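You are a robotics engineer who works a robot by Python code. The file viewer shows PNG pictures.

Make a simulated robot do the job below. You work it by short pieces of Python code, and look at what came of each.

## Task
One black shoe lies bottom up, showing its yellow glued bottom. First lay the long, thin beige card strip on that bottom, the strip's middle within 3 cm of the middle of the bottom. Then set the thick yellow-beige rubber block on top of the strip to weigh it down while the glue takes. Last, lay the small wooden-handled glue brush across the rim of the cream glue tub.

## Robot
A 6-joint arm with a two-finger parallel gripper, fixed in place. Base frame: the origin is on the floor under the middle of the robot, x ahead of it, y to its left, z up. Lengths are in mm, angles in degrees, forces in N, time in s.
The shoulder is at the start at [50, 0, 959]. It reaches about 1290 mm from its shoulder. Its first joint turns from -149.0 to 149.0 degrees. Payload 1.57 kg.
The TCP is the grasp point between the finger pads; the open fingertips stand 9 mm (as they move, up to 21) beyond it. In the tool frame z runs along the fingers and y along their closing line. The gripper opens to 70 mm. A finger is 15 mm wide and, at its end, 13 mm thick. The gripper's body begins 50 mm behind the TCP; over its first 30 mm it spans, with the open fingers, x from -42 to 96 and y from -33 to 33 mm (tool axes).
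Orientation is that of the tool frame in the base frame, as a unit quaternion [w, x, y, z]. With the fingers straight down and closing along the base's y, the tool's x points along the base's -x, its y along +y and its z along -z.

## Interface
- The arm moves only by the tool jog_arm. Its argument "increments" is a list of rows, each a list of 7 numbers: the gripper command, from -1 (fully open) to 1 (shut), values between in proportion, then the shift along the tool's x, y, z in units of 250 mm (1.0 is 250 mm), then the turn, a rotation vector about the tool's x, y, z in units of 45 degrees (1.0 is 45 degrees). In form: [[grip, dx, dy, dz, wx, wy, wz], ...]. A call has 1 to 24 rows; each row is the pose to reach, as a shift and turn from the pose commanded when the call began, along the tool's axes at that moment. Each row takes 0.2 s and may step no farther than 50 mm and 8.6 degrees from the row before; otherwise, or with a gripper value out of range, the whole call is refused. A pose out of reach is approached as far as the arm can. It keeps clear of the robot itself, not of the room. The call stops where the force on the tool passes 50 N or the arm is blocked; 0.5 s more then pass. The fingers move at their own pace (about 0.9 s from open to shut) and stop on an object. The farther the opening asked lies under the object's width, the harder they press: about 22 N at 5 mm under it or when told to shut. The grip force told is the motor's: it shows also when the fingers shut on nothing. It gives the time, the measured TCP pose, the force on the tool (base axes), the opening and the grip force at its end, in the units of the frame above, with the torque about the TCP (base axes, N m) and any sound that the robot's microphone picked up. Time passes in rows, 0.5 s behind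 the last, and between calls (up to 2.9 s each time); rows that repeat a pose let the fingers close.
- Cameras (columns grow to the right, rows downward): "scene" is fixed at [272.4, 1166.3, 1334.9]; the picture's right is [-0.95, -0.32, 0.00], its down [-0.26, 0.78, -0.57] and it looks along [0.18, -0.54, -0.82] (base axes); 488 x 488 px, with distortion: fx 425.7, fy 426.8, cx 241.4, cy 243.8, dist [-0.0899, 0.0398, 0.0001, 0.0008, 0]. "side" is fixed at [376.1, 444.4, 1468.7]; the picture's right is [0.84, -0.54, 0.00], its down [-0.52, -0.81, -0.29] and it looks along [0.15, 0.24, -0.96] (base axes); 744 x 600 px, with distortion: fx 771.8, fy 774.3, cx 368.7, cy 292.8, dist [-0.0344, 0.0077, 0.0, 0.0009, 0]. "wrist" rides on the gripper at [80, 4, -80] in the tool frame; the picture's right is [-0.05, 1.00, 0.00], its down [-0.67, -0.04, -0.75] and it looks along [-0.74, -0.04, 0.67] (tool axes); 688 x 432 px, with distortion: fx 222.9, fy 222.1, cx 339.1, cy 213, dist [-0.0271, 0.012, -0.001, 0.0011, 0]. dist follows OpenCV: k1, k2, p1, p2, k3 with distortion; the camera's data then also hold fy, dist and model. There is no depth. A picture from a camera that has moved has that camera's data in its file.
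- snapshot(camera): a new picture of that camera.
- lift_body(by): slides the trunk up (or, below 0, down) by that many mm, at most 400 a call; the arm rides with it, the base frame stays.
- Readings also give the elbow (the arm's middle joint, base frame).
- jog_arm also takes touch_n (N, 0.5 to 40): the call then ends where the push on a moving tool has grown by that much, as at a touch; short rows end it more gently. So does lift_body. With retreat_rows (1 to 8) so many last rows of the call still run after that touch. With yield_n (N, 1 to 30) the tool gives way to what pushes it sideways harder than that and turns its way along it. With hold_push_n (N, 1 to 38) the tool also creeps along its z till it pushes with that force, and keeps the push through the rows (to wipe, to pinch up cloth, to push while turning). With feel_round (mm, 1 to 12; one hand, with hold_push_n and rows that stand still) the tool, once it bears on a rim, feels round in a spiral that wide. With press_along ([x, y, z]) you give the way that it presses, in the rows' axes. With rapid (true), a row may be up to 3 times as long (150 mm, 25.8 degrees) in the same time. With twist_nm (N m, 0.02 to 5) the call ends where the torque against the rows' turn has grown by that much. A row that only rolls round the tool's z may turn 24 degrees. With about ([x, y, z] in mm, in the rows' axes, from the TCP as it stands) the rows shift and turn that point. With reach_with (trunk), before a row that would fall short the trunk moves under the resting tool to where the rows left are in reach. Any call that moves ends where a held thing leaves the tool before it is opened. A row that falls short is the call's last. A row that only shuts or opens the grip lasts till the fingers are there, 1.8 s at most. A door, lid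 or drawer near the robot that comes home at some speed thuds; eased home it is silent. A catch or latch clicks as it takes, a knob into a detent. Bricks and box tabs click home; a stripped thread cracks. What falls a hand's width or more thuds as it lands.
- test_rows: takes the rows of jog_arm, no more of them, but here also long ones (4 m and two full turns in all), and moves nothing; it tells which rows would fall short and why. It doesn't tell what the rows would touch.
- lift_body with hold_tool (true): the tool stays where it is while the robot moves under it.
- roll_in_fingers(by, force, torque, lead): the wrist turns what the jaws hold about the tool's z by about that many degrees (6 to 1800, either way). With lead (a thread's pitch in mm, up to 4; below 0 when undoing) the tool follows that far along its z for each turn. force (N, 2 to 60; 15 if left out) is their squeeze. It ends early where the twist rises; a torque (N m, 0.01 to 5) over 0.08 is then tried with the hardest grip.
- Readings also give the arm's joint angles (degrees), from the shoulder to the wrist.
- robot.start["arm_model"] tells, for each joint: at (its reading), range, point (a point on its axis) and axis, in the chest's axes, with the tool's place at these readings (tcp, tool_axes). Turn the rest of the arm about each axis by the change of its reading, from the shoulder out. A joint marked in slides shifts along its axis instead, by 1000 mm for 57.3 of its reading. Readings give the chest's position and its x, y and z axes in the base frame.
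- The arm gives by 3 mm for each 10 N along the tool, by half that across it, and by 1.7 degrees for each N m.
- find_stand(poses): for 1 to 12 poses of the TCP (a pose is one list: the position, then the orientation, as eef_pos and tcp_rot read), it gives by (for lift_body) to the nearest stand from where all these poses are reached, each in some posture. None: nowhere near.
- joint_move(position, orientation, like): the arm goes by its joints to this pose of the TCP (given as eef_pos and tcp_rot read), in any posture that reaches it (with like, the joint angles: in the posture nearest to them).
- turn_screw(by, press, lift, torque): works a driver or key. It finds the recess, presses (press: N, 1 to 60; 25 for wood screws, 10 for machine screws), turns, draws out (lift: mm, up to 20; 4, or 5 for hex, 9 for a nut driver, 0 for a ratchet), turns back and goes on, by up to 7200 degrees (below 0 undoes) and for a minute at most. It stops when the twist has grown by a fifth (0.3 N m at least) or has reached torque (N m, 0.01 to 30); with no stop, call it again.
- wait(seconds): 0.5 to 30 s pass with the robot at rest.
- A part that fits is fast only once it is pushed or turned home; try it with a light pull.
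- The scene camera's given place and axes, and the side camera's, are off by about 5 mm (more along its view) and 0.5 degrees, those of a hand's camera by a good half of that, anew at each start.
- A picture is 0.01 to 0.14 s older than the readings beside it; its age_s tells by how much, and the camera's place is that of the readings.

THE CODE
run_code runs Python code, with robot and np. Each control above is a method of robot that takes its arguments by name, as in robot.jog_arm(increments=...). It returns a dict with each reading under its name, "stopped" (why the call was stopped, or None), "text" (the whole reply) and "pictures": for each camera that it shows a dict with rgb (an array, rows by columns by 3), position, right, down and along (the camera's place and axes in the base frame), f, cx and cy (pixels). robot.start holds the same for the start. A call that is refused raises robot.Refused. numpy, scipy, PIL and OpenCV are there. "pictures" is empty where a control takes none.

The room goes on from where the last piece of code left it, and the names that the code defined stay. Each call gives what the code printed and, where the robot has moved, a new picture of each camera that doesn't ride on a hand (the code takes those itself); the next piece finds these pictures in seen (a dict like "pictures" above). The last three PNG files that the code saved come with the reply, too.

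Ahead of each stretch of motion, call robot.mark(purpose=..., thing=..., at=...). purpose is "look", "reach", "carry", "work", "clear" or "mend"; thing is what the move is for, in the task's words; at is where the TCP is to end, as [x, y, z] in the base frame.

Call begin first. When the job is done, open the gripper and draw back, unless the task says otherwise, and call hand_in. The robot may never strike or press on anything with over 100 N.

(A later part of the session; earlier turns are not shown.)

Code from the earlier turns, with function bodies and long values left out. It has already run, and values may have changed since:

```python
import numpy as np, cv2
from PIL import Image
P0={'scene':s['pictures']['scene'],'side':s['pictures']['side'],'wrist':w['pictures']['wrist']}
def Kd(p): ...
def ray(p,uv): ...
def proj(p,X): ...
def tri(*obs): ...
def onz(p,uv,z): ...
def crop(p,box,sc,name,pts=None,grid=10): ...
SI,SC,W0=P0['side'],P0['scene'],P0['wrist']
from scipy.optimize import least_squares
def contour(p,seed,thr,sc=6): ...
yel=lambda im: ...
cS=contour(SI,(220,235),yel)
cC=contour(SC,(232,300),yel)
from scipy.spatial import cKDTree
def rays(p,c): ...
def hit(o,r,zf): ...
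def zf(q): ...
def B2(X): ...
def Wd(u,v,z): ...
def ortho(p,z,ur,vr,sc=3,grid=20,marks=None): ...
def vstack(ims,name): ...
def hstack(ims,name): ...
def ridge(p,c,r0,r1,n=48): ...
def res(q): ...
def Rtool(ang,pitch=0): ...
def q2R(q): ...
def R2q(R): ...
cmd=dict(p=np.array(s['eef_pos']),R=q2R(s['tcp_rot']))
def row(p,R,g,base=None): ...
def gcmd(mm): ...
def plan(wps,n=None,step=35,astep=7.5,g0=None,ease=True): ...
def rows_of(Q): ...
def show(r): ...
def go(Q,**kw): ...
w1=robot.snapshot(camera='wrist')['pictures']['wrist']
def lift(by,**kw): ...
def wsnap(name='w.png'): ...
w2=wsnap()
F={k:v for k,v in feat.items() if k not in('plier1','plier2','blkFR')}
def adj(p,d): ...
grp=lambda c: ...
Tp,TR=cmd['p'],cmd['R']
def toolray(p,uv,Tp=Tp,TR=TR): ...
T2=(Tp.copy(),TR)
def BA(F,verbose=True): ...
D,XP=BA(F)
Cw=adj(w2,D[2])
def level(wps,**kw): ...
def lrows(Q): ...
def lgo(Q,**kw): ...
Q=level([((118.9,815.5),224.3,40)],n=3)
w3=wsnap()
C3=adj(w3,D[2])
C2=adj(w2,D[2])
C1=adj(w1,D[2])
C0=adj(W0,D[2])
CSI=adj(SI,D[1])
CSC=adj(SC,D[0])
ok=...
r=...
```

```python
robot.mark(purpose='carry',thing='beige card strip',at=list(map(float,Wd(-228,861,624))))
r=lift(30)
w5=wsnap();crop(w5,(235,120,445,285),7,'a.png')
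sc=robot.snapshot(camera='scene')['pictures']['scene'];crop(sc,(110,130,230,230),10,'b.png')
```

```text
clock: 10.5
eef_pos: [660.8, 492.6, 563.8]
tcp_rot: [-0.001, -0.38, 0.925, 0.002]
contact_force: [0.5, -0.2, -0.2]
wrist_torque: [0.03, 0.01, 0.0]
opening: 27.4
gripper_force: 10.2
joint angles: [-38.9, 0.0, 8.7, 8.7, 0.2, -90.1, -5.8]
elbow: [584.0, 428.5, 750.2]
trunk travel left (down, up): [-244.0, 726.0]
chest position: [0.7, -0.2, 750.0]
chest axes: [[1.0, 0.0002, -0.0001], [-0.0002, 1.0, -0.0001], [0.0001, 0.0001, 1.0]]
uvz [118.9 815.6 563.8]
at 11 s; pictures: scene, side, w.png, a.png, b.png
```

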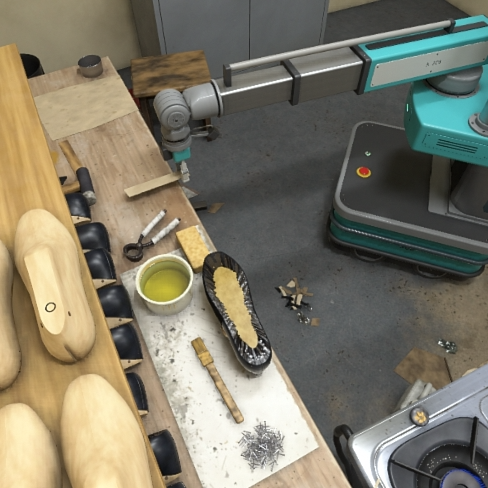

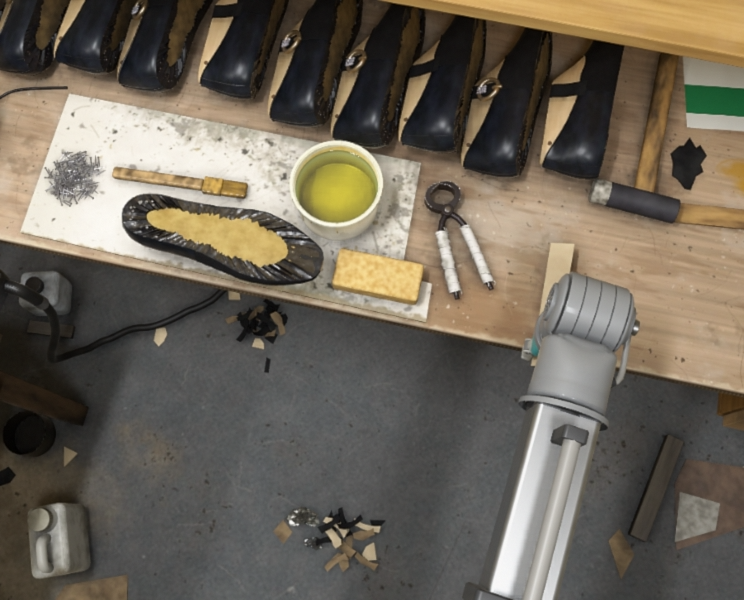

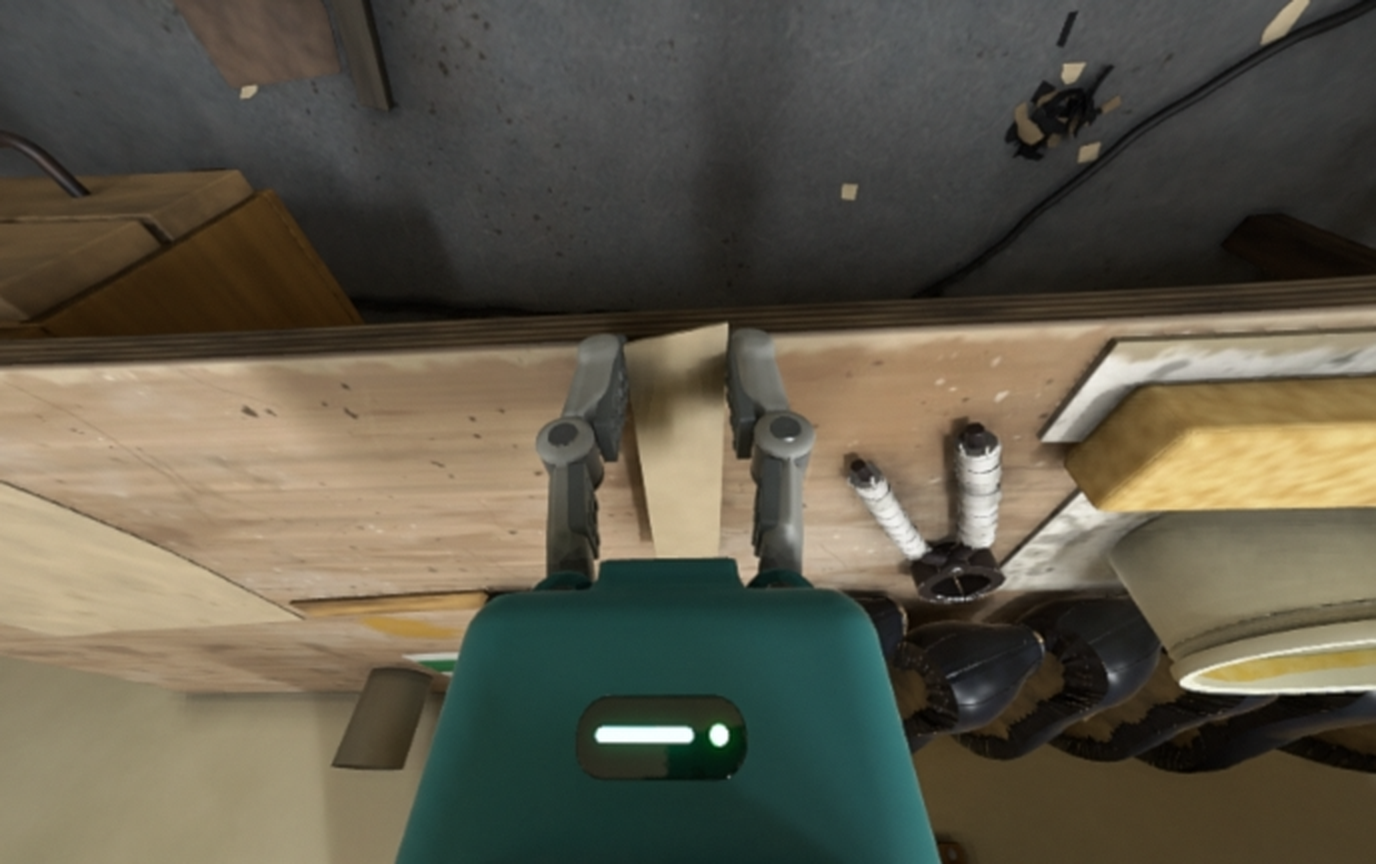

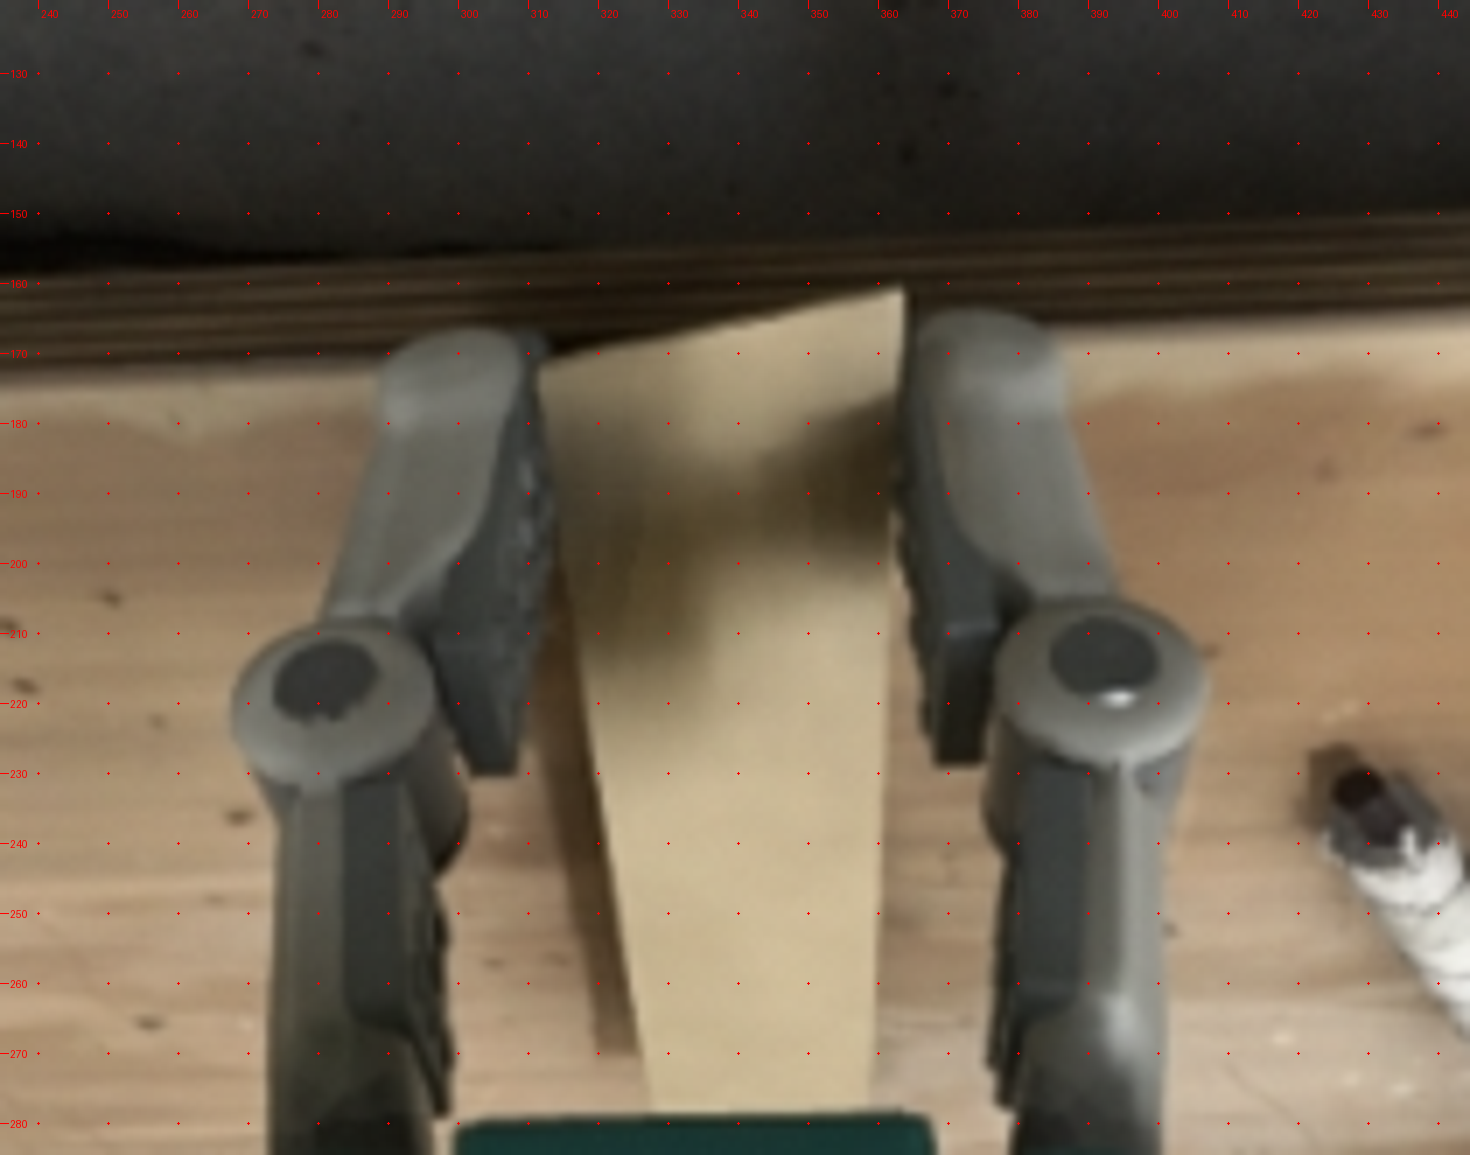

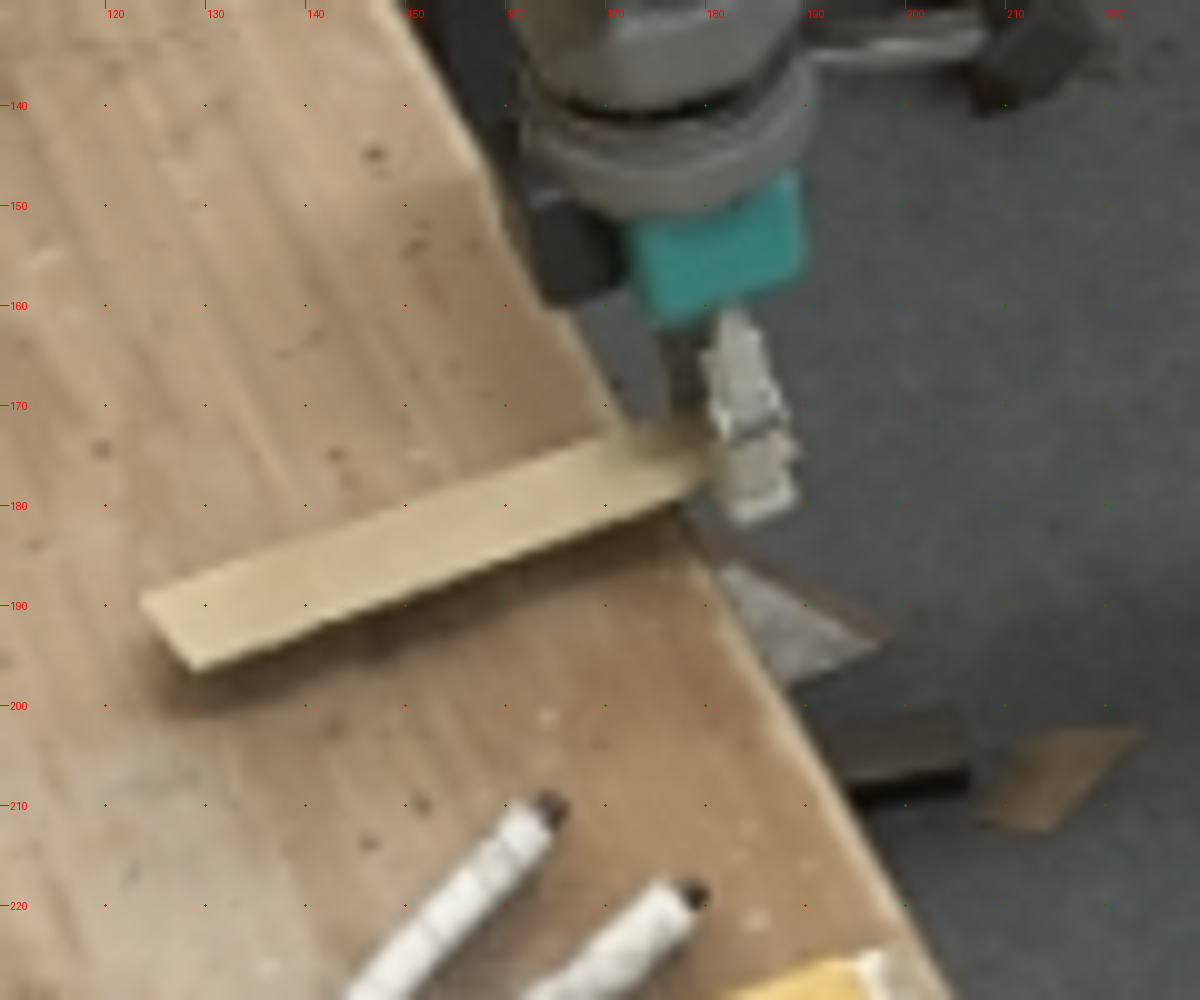

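```python
rS=rays(CSI,cS[::4]);rC=rays(CSC,cC[::2])
def res(q):
    A=hit(CSI['position'],rS,zf(q));B=hit(CSC['position'],rC,zf(q))
    return np.r_[cKDTree(B).query(A)[0],cKDTree(A).query(B)[0],q[2]*.1,q[3]*.1]
rr=least_squares(res,[604,0,0,0,0]);print(rr.x.round(1),np.sqrt(np.mean(rr.fun**2)))
Ab=B2(hit(CSI['position'],rS,zf(rr.x)))
for a in np.arange(Ab[:,0].min(),Ab[:,0].max(),15):
    k=abs(Ab[:,0]-a)<2;print(round(a),Ab[k,1].min().round(1),Ab[k,1].max().round(1),((Ab[k,1].min()+Ab[k,1].max())/2).round(1),Ab[k,2].mean().round(1))
M=cv2.moments(Ab[:,:2].astype(np.float32));print('yellow centroid',M['m10']/M['m00'],M['m01']/M['m00'],np.degrees(.5*np.arctan2(2*M['mu11'],M['mu20']-M['mu02'])))
o=[(pc,ridge(p,(-177,968,588),49,62)) for p,pc in((SI,CSI),(SC,CSC))]
def res2(q):
    return np.concatenate([[np.hypot(*(B2(onz(p,x,q[2]))[:2]-q[:2]))-q[3] for x in uv] for p,uv in o])
tub=least_squares(res2,[-177,968,588,55],loss='soft_l1',f_scale=.5).x;print('tub',tub.round(1))
vstack([ortho(p,602,(-440,-100),(800,930),4) for p in(CSI,CSC,C1)],'a.png')
```

```text
[603.4  -4.3  -3.5   3.4   1.6] 0.590165652120315
-386 869.8 878.8 874.3 598.8
-371 861.6 885.7 873.6 599.1
-356 859.7 889.6 874.6 599.7
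-341 858.2 889.5 873.9 600.5
-326 852.8 888.6 870.7 601.3
-311 851.6 891.3 871.5 602.1
-296 849.2 890.9 870.1 602.9
-281 843.3 889.8 866.6 603.6
-266 842.7 893.6 868.1 604.1
-251 841.8 892.3 867.0 604.4
-236 837.3 884.7 861.0 604.2
-221 843.9 880.0 862.0 603.7
yellow centroid -288.0407484758205 868.3867493371444 -5.3296648496935335
tub [-171.8  967.8  588.9   55.8]
at 11 s; pictures: a.png
```

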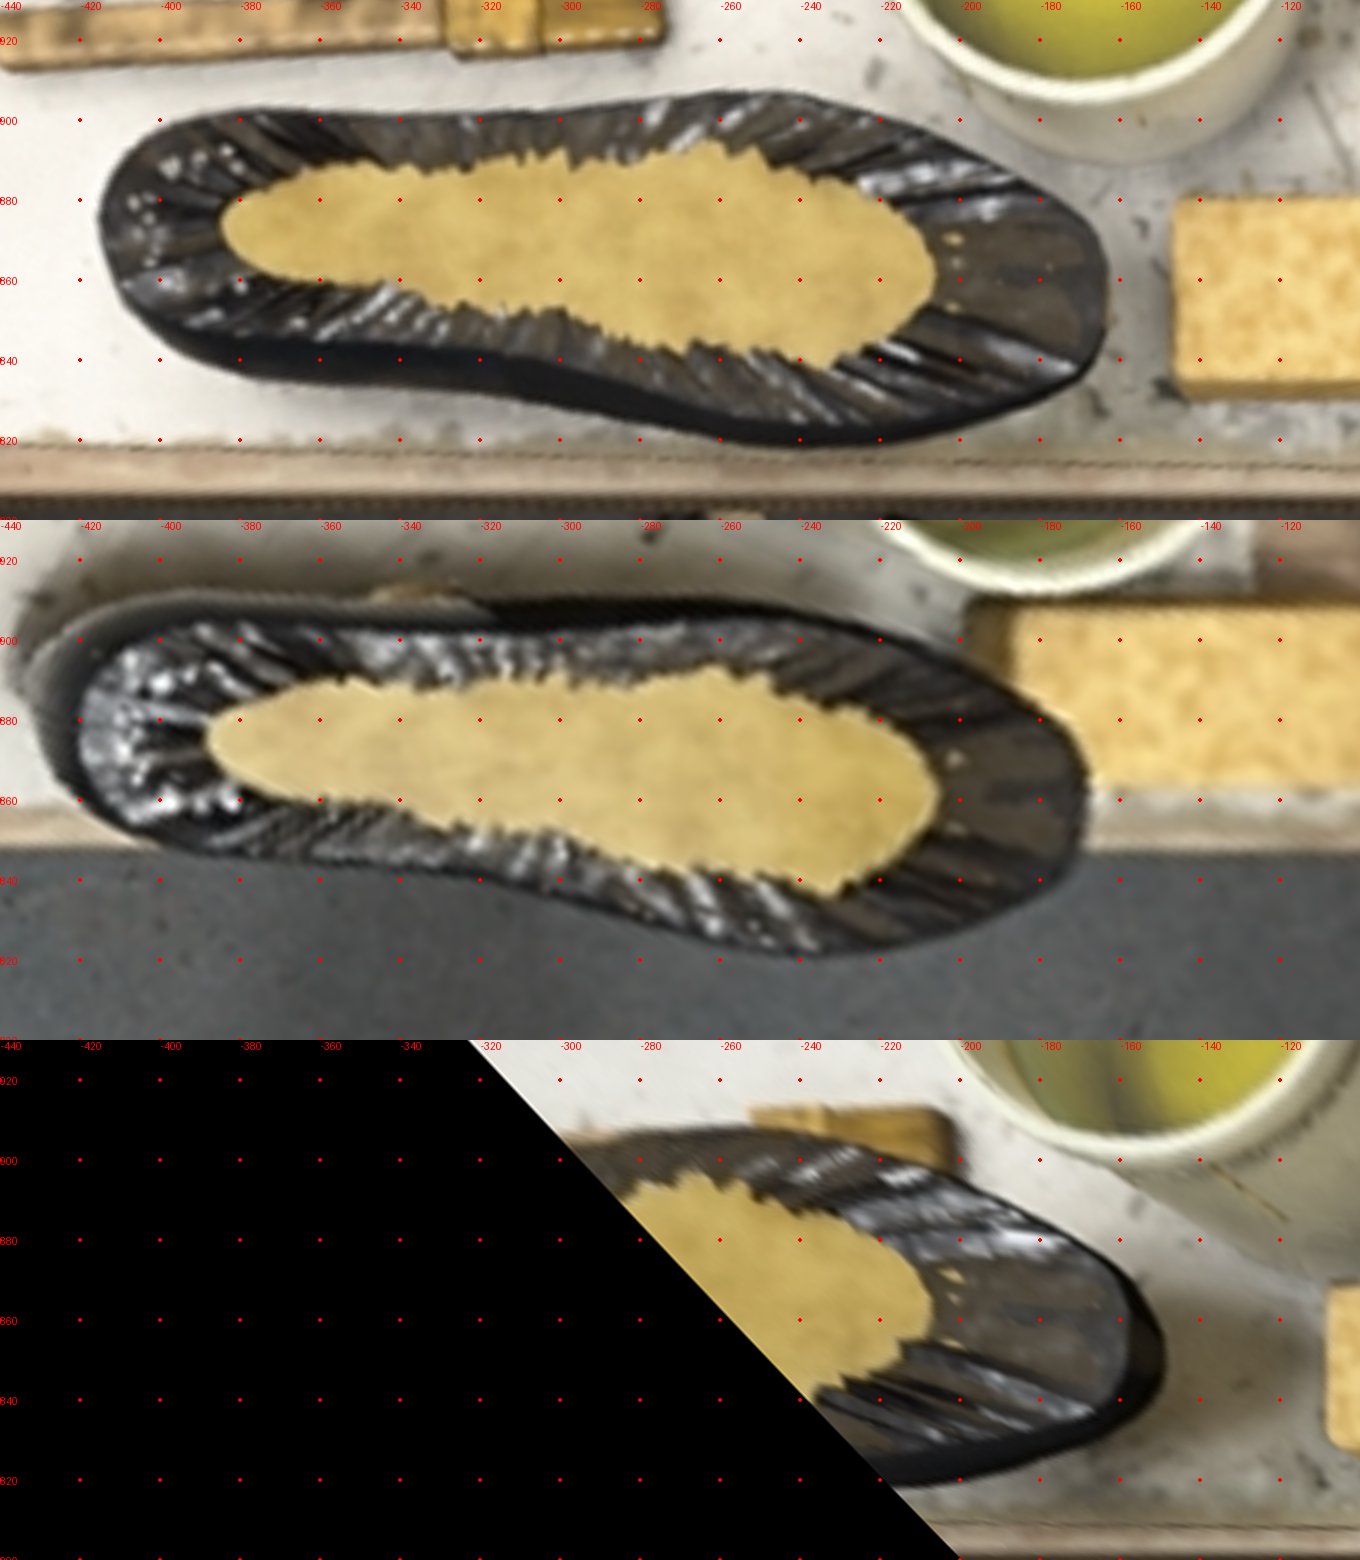

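```python
r=lift(648-cmd['p'][2])
Q=level([((-50,848),270,24.5),((-225.2,863.2),310.5,24.5)],n=18);print(Q.round(0))
r=lgo(Q)
w6=wsnap()
```

```text
clock: 12.1
eef_pos: [660.3, 492.2, 647.3]
tcp_rot: [-0.001, -0.38, 0.925, 0.002]
contact_force: [0.4, -0.6, -0.3]
wrist_torque: [0.03, 0.03, -0.03]
opening: 27.4
gripper_force: 10.1
joint angles: [-38.9, 0.0, 8.7, 8.7, 0.2, -90.1, -5.8]
elbow: [583.5, 427.9, 834.3]
trunk travel left (down, up): [-328.0, 642.0]
chest position: [1.4, 0.4, 833.8]
chest axes: [[1.0, 0.0002, 0.0], [-0.0002, 1.0, 0.0], [0.0, 0.0, 1.0]]
uvz [118.9 814.9 647.3]
[[ 109.  817.  647.  227.    0.   24.]
 [  97.  821.  647.  231.    0.   24.]
 [  83.  824.  647.  235.    0.   24.]
 [  66.  828.  647.  240.    0.   24.]
 [  48.  832.  647.  245.    0.   24.]
 [  27.  836.  647.  250.    0.   24.]
 [   6.  840.  647.  256.    0.   24.]
 [ -17.  843.  647.  262.    0.   24.]
 [ -40.  847.  647.  268.    0.   24.]
 [ -64.  850.  647.  274.    0.   24.]
 [ -88.  852.  647.  279.    0.   24.]
 [-112.  855.  647.  285.    0.   24.]
 [-136.  857.  647.  290.    0.   24.]
 [-158.  859.  647.  296.    0.   24.]
 [-178.  861.  647.  300.    0.   24.]
 [-197.  862.  647.  304.    0.   24.]
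 [-212.  863.  647.  308.    0.   24.]
 [-225.  863.  647.  310.    0.   24.]]
clock: 16.2
eef_pos: [450.9, 770.1, 647.4]
tcp_rot: [0.0, 0.907, -0.42, -0.002]
contact_force: [0.6, 0.3, -0.3]
wrist_torque: [-0.03, -0.05, -0.05]
opening: 27.4
gripper_force: 10.2
joint angles: [-62.4, 0.0, 11.1, 11.1, 0.1, -90.1, -67.9]
elbow: [407.0, 679.7, 833.5]
joints allow a turn about the tool's z of: [240.0, -100.0]
trunk travel left (down, up): [-328.0, 642.0]
chest position: [1.4, 0.5, 833.8]
chest axes: [[1.0, 0.0001, 0.0], [-0.0001, 1.0, -0.0001], [0.0, 0.0001, 1.0]]
uvz [-225.7  863.4  647.4] ang 310.3
at 16 s; pictures: scene, side, w.png
```

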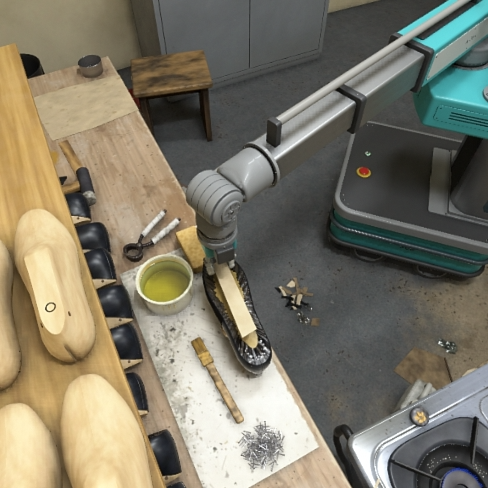

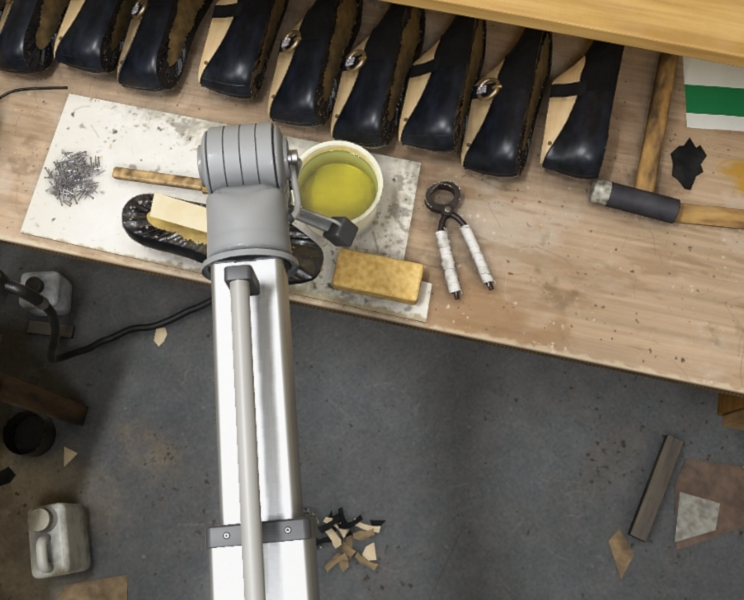

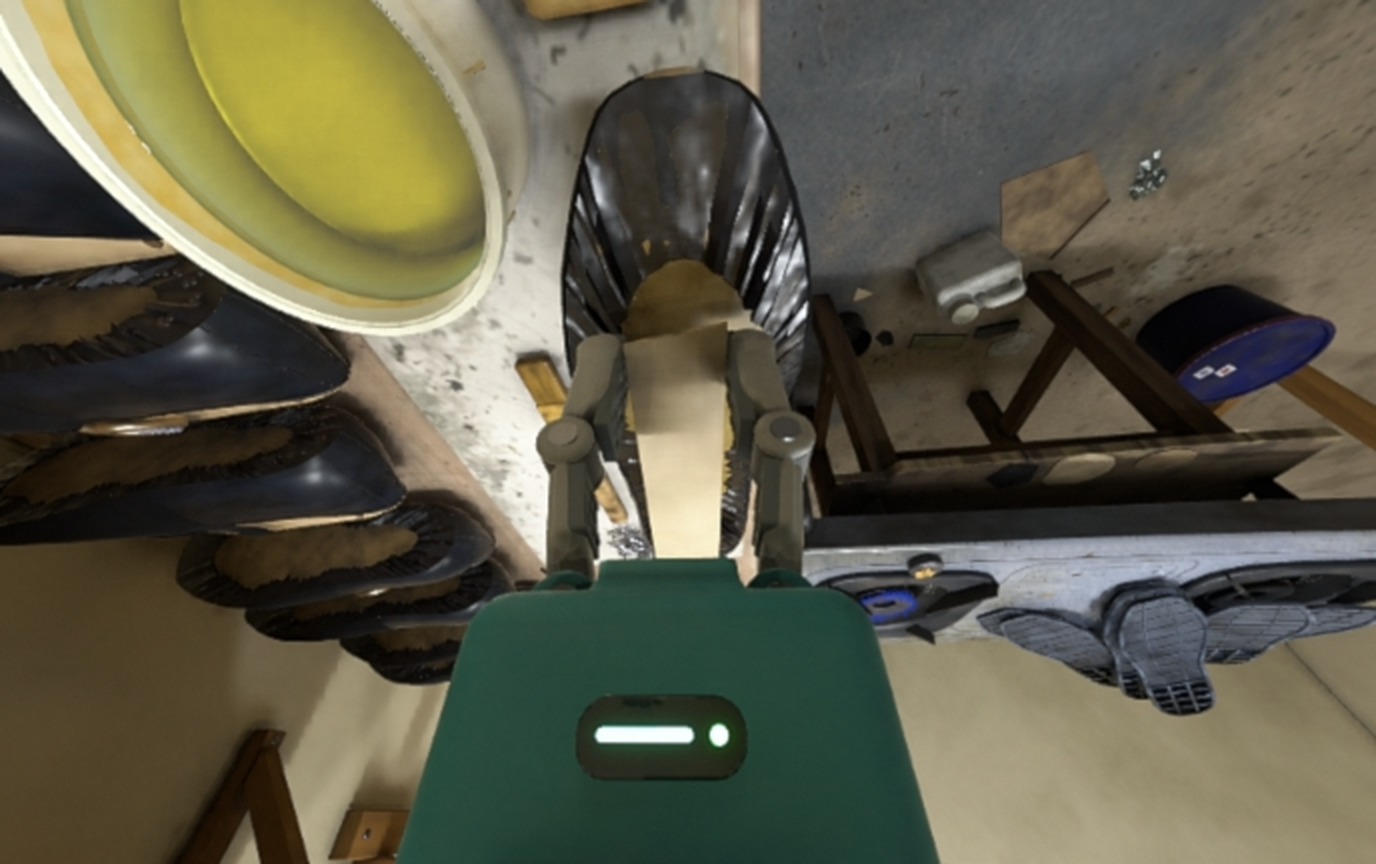

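```python
C6=adj(w6,D[2])
sc6=adj(robot.snapshot(camera='scene')['pictures']['scene'],D[0]);si6=adj(robot.snapshot(camera='side')['pictures']['side'],D[1])
crop(w6,(270,20,420,200),7,'a.png')
vstack([ortho(p,634.5,(-440,-160),(800,930),4) for p in(si6,sc6)],'b.png')
vstack([ortho(p,603,(-300,-140),(810,920),5,grid=10) for p in(CSI,C1,C6)],'c.png')
```

```text
at 16 s; pictures: a.png, b.png, c.png
```

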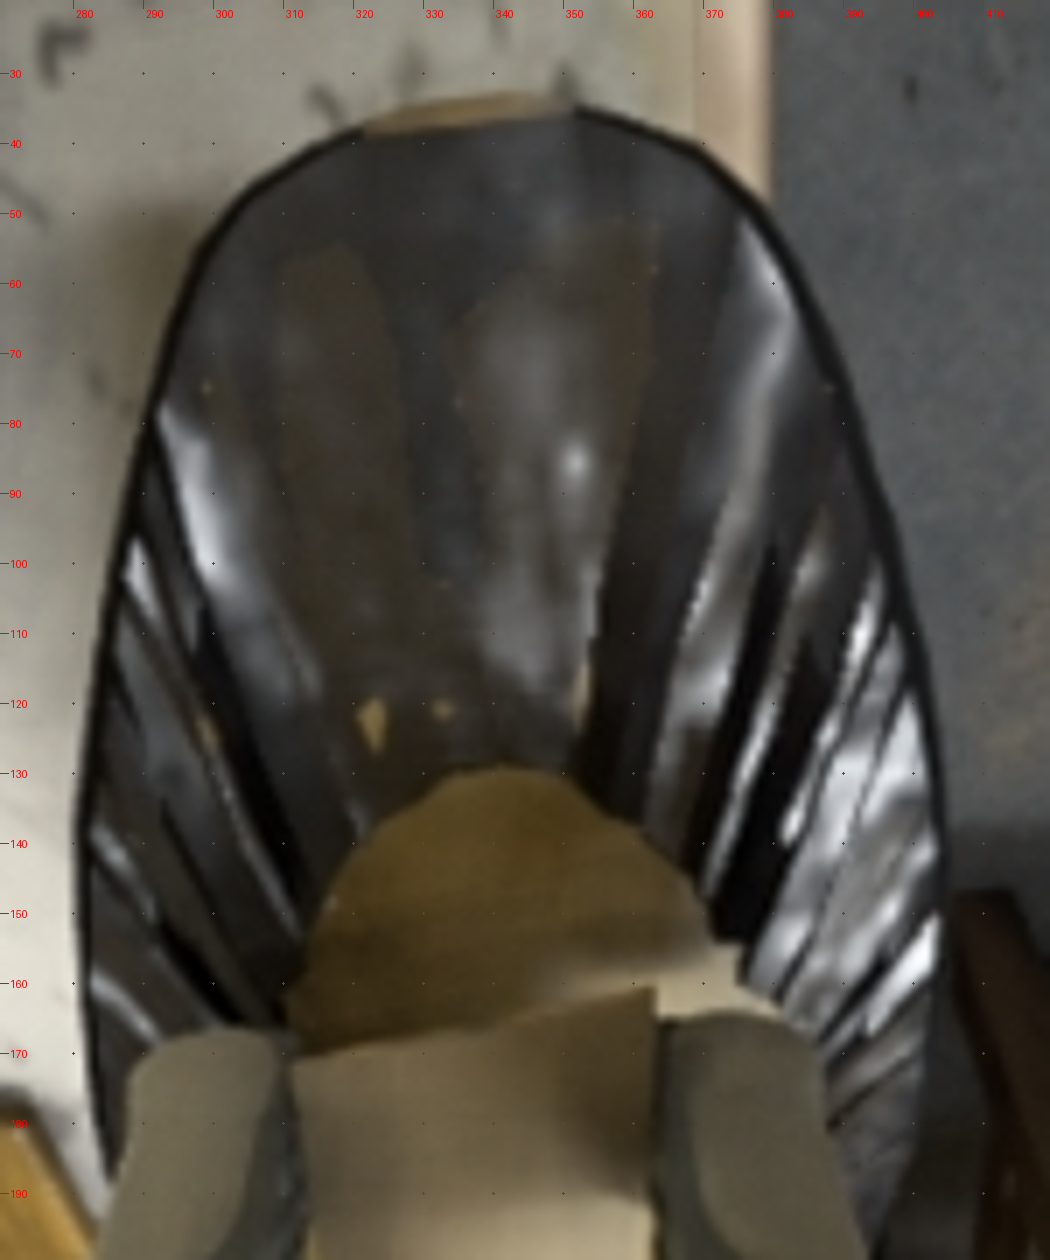

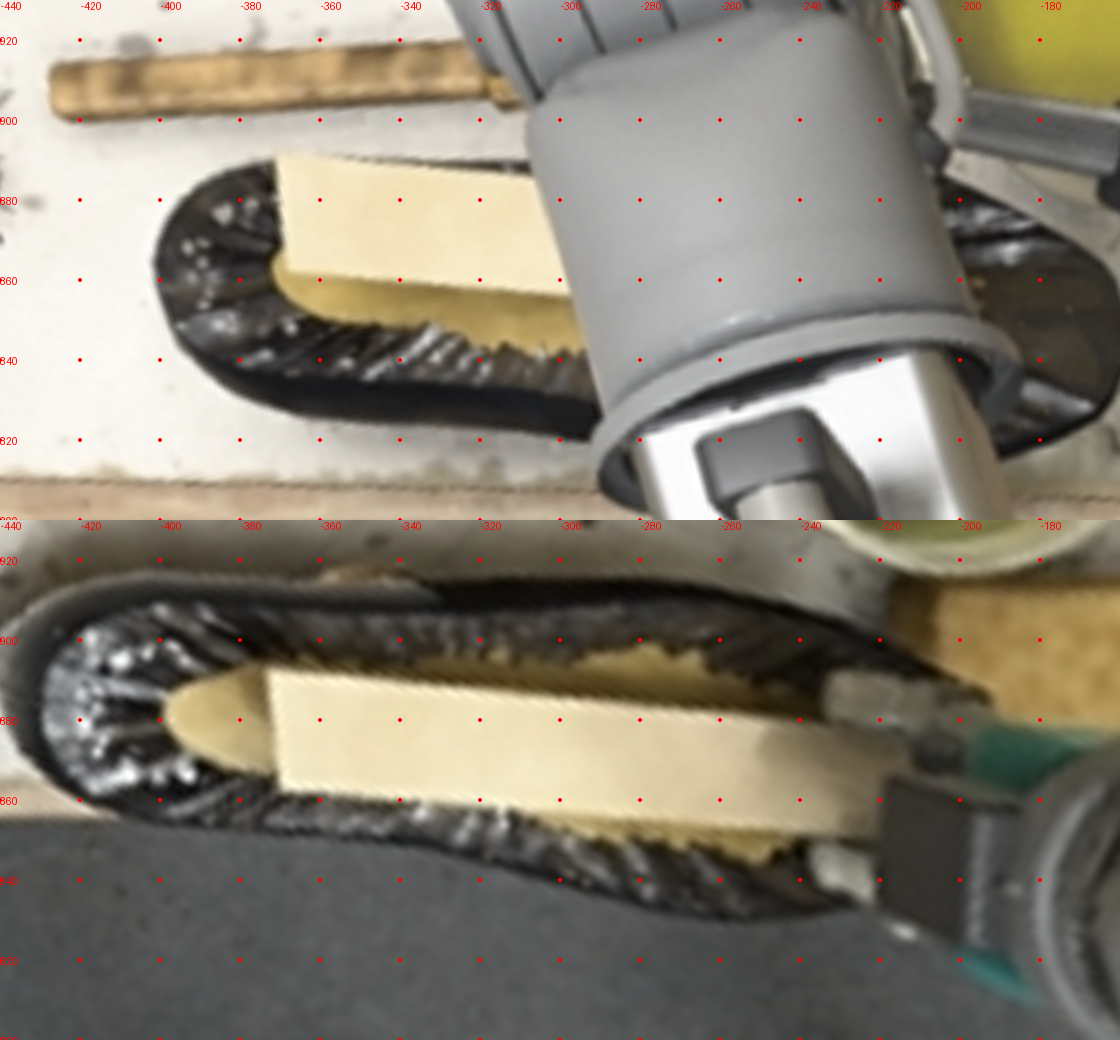

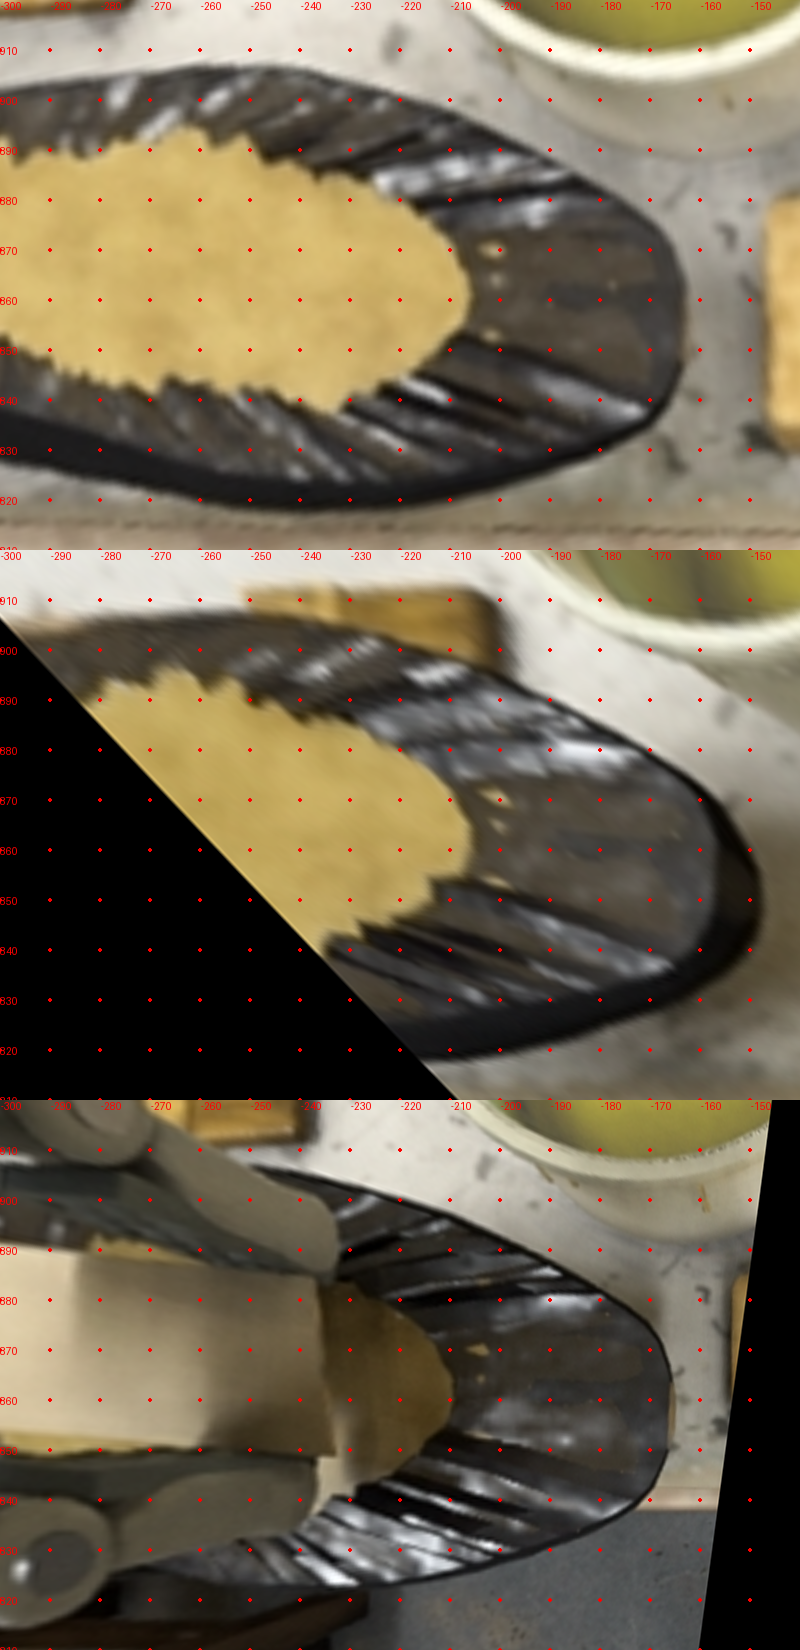

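```python
r=lift(625-cmd['p'][2],touch_n=1.5)
w7=wsnap();crop(w7,(250,60,430,285),6,'a.png')
```

```text
clock: 18.2
eef_pos: [451.8, 768.2, 628.2]
tcp_rot: [0.0, 0.907, -0.42, -0.002]
contact_force: [0.8, 0.3, -0.1]
wrist_torque: [0.02, 0.0, 0.0]
opening: 27.4
gripper_force: 10.0
joint angles: [-62.4, 0.0, 11.1, 11.1, 0.1, -90.1, -67.9]
elbow: [401.4, 681.0, 816.1]
trunk travel left (down, up): [-309.0, 661.0]
chest position: [-0.5, 0.2, 814.2]
chest axes: [[1.0, 0.0001, -0.0001], [-0.0001, 1.0, -0.0001], [0.0001, 0.0001, 1.0]]
stopped: the force on the tool changed by as much as was asked; the commanded pose is now the measured one
uvz [-223.7  862.7  628.2]
at 18 s; pictures: scene, side, w.png, a.png
```

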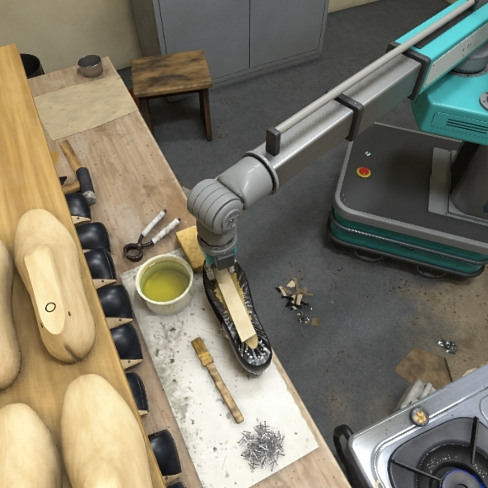

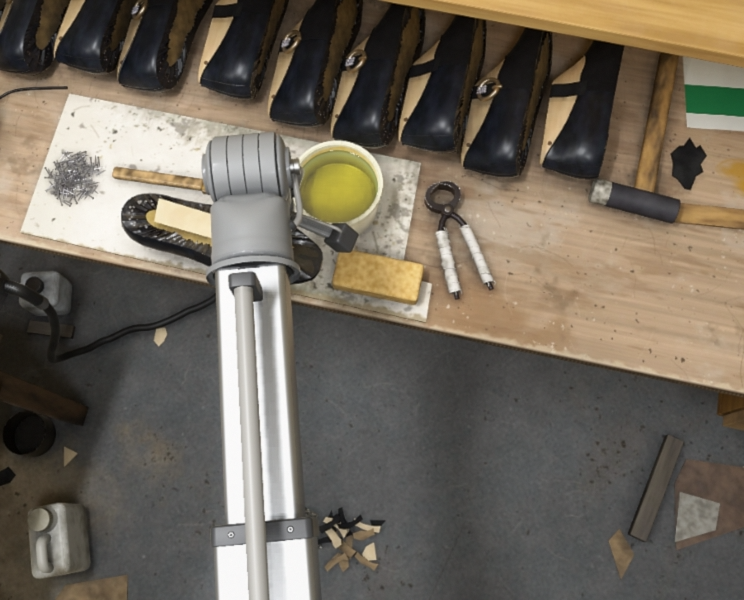

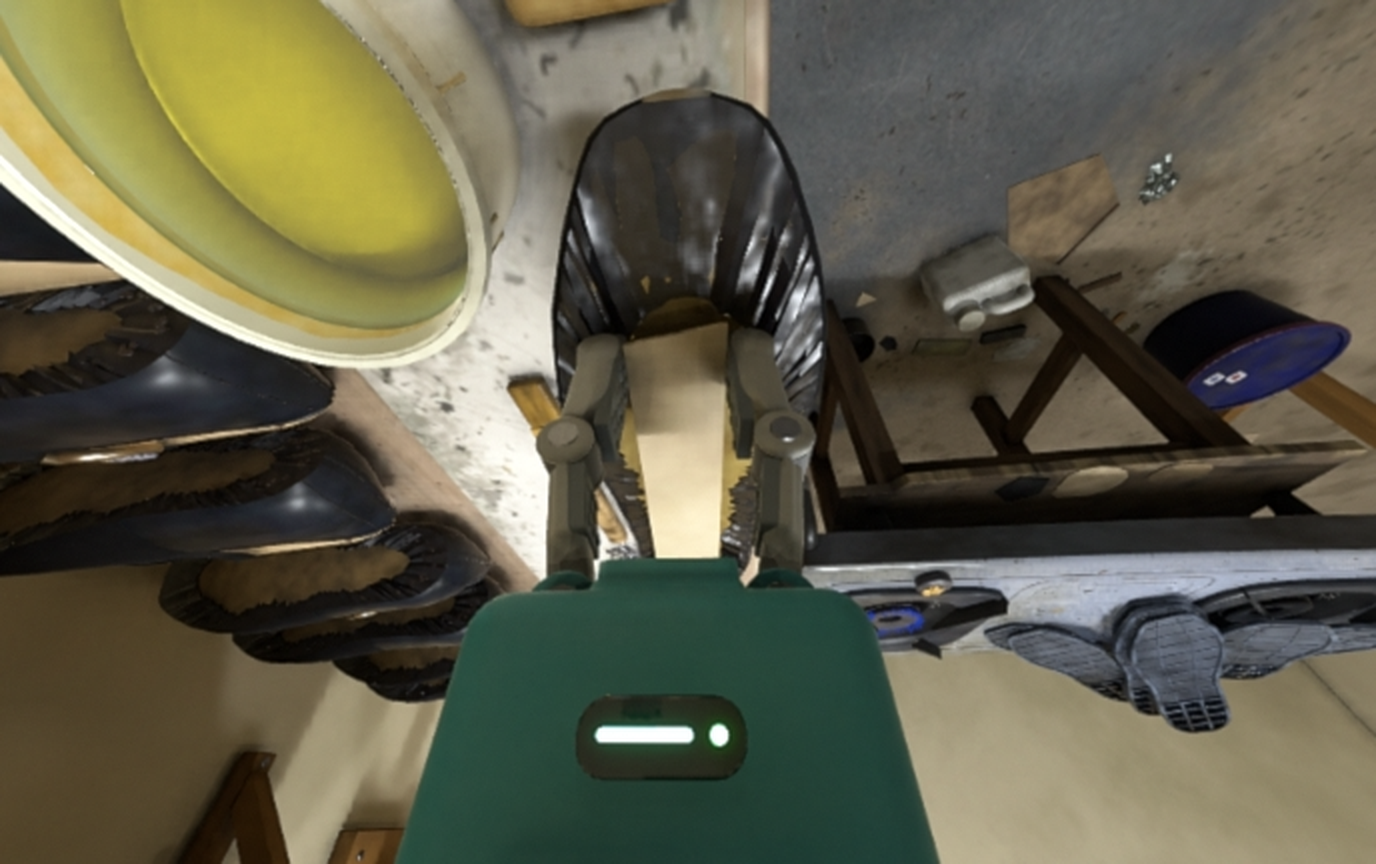

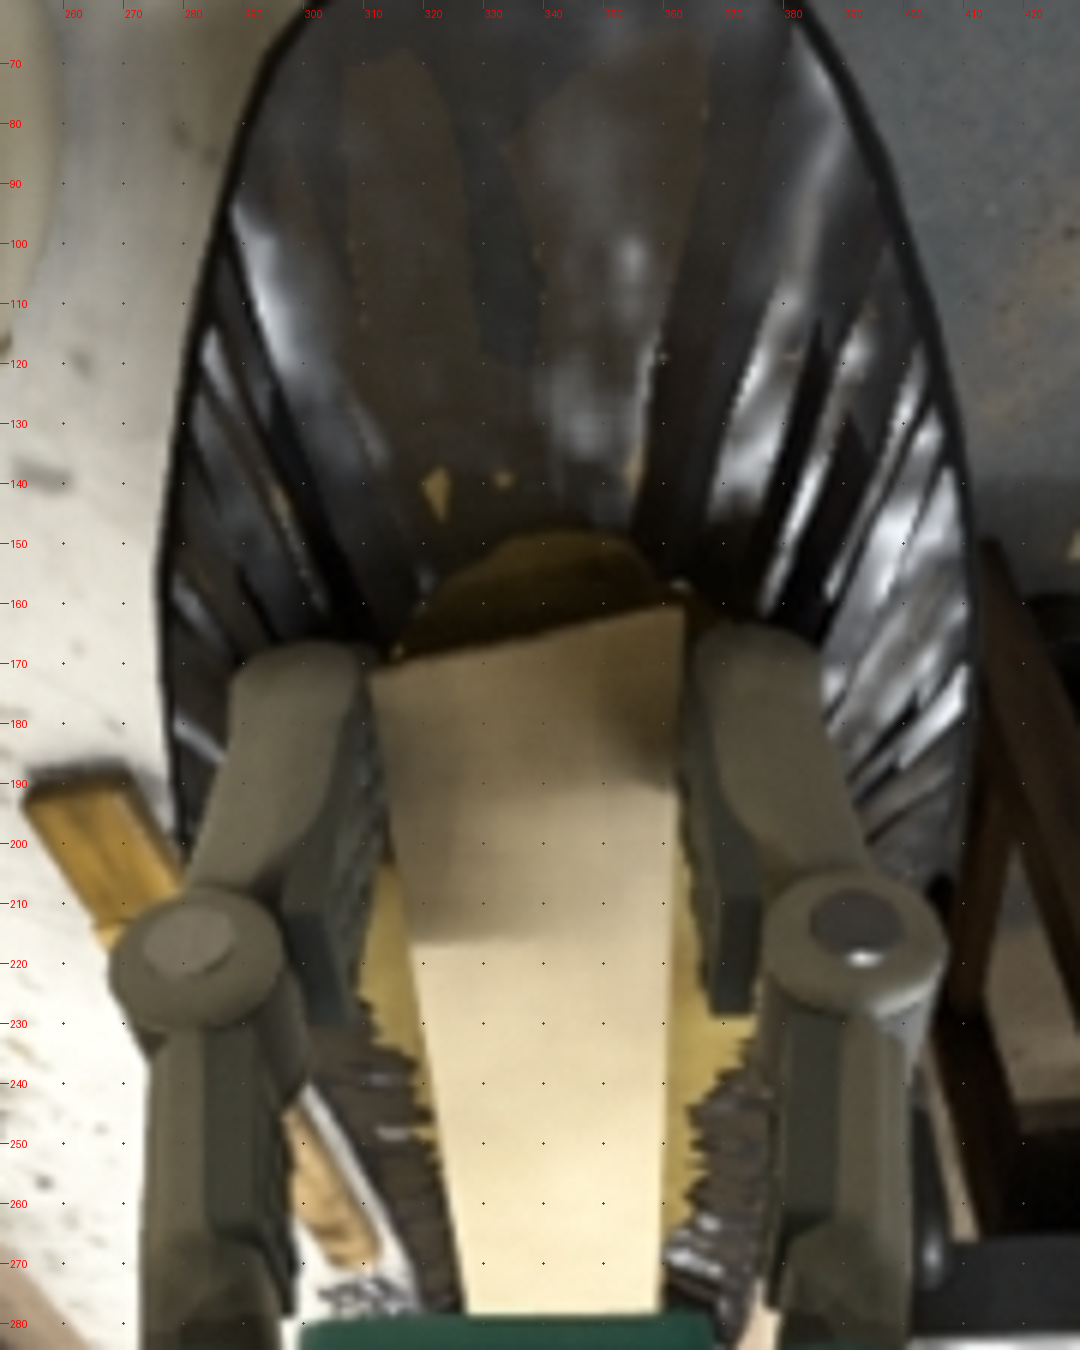

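```python
si7=robot.snapshot(camera='side')['pictures']['side'];sc7=robot.snapshot(camera='scene')['pictures']['scene']
def cr(p,box,sc): return Image.fromarray(p['rgb']).crop(box).resize(((box[2]-box[0])*sc,(box[3]-box[1])*sc),Image.BICUBIC)
vstack([cr(p,(110,180,340,300),5) for p in(SI,si7)],'a.png')
hstack([cr(p,(190,240,290,385),7) for p in(SC,sc7)],'b.png')
def shift(a,b,box):
    g=lambda p:cv2.cvtColor(p['rgb'],cv2.COLOR_RGB2GRAY).astype(np.float32)[box[1]:box[3],box[0]:box[2]]
    M=np.eye(2,3,dtype=np.float32);cc,M=cv2.findTransformECC(g(a),g(b),M,cv2.MOTION_TRANSLATION);return M[:,2].round(2),round(cc,3)
print(shift(SI,si7,(112,190,142,250)),shift(SC,sc7,(235,352,280,380)))
C7=adj(w7,D[2])
print(B2(tri((C7,(333.3,139.3)),(C6,(332.8,121)))[0]),B2(onz(C7,(333.3,139.3),603)),B2(onz(C6,(332.8,121),603)))
```

```text
(array([-0.71, -0.31], dtype=float32), 0.994) (array([0.17, 0.41], dtype=float32), 0.959)
[-202.9396462   864.36732932  605.1       ] [-204.11332683  864.79992606  603.        ] [-203.97507432  864.33276581  603.        ]
at 18 s; pictures: a.png, b.png
```

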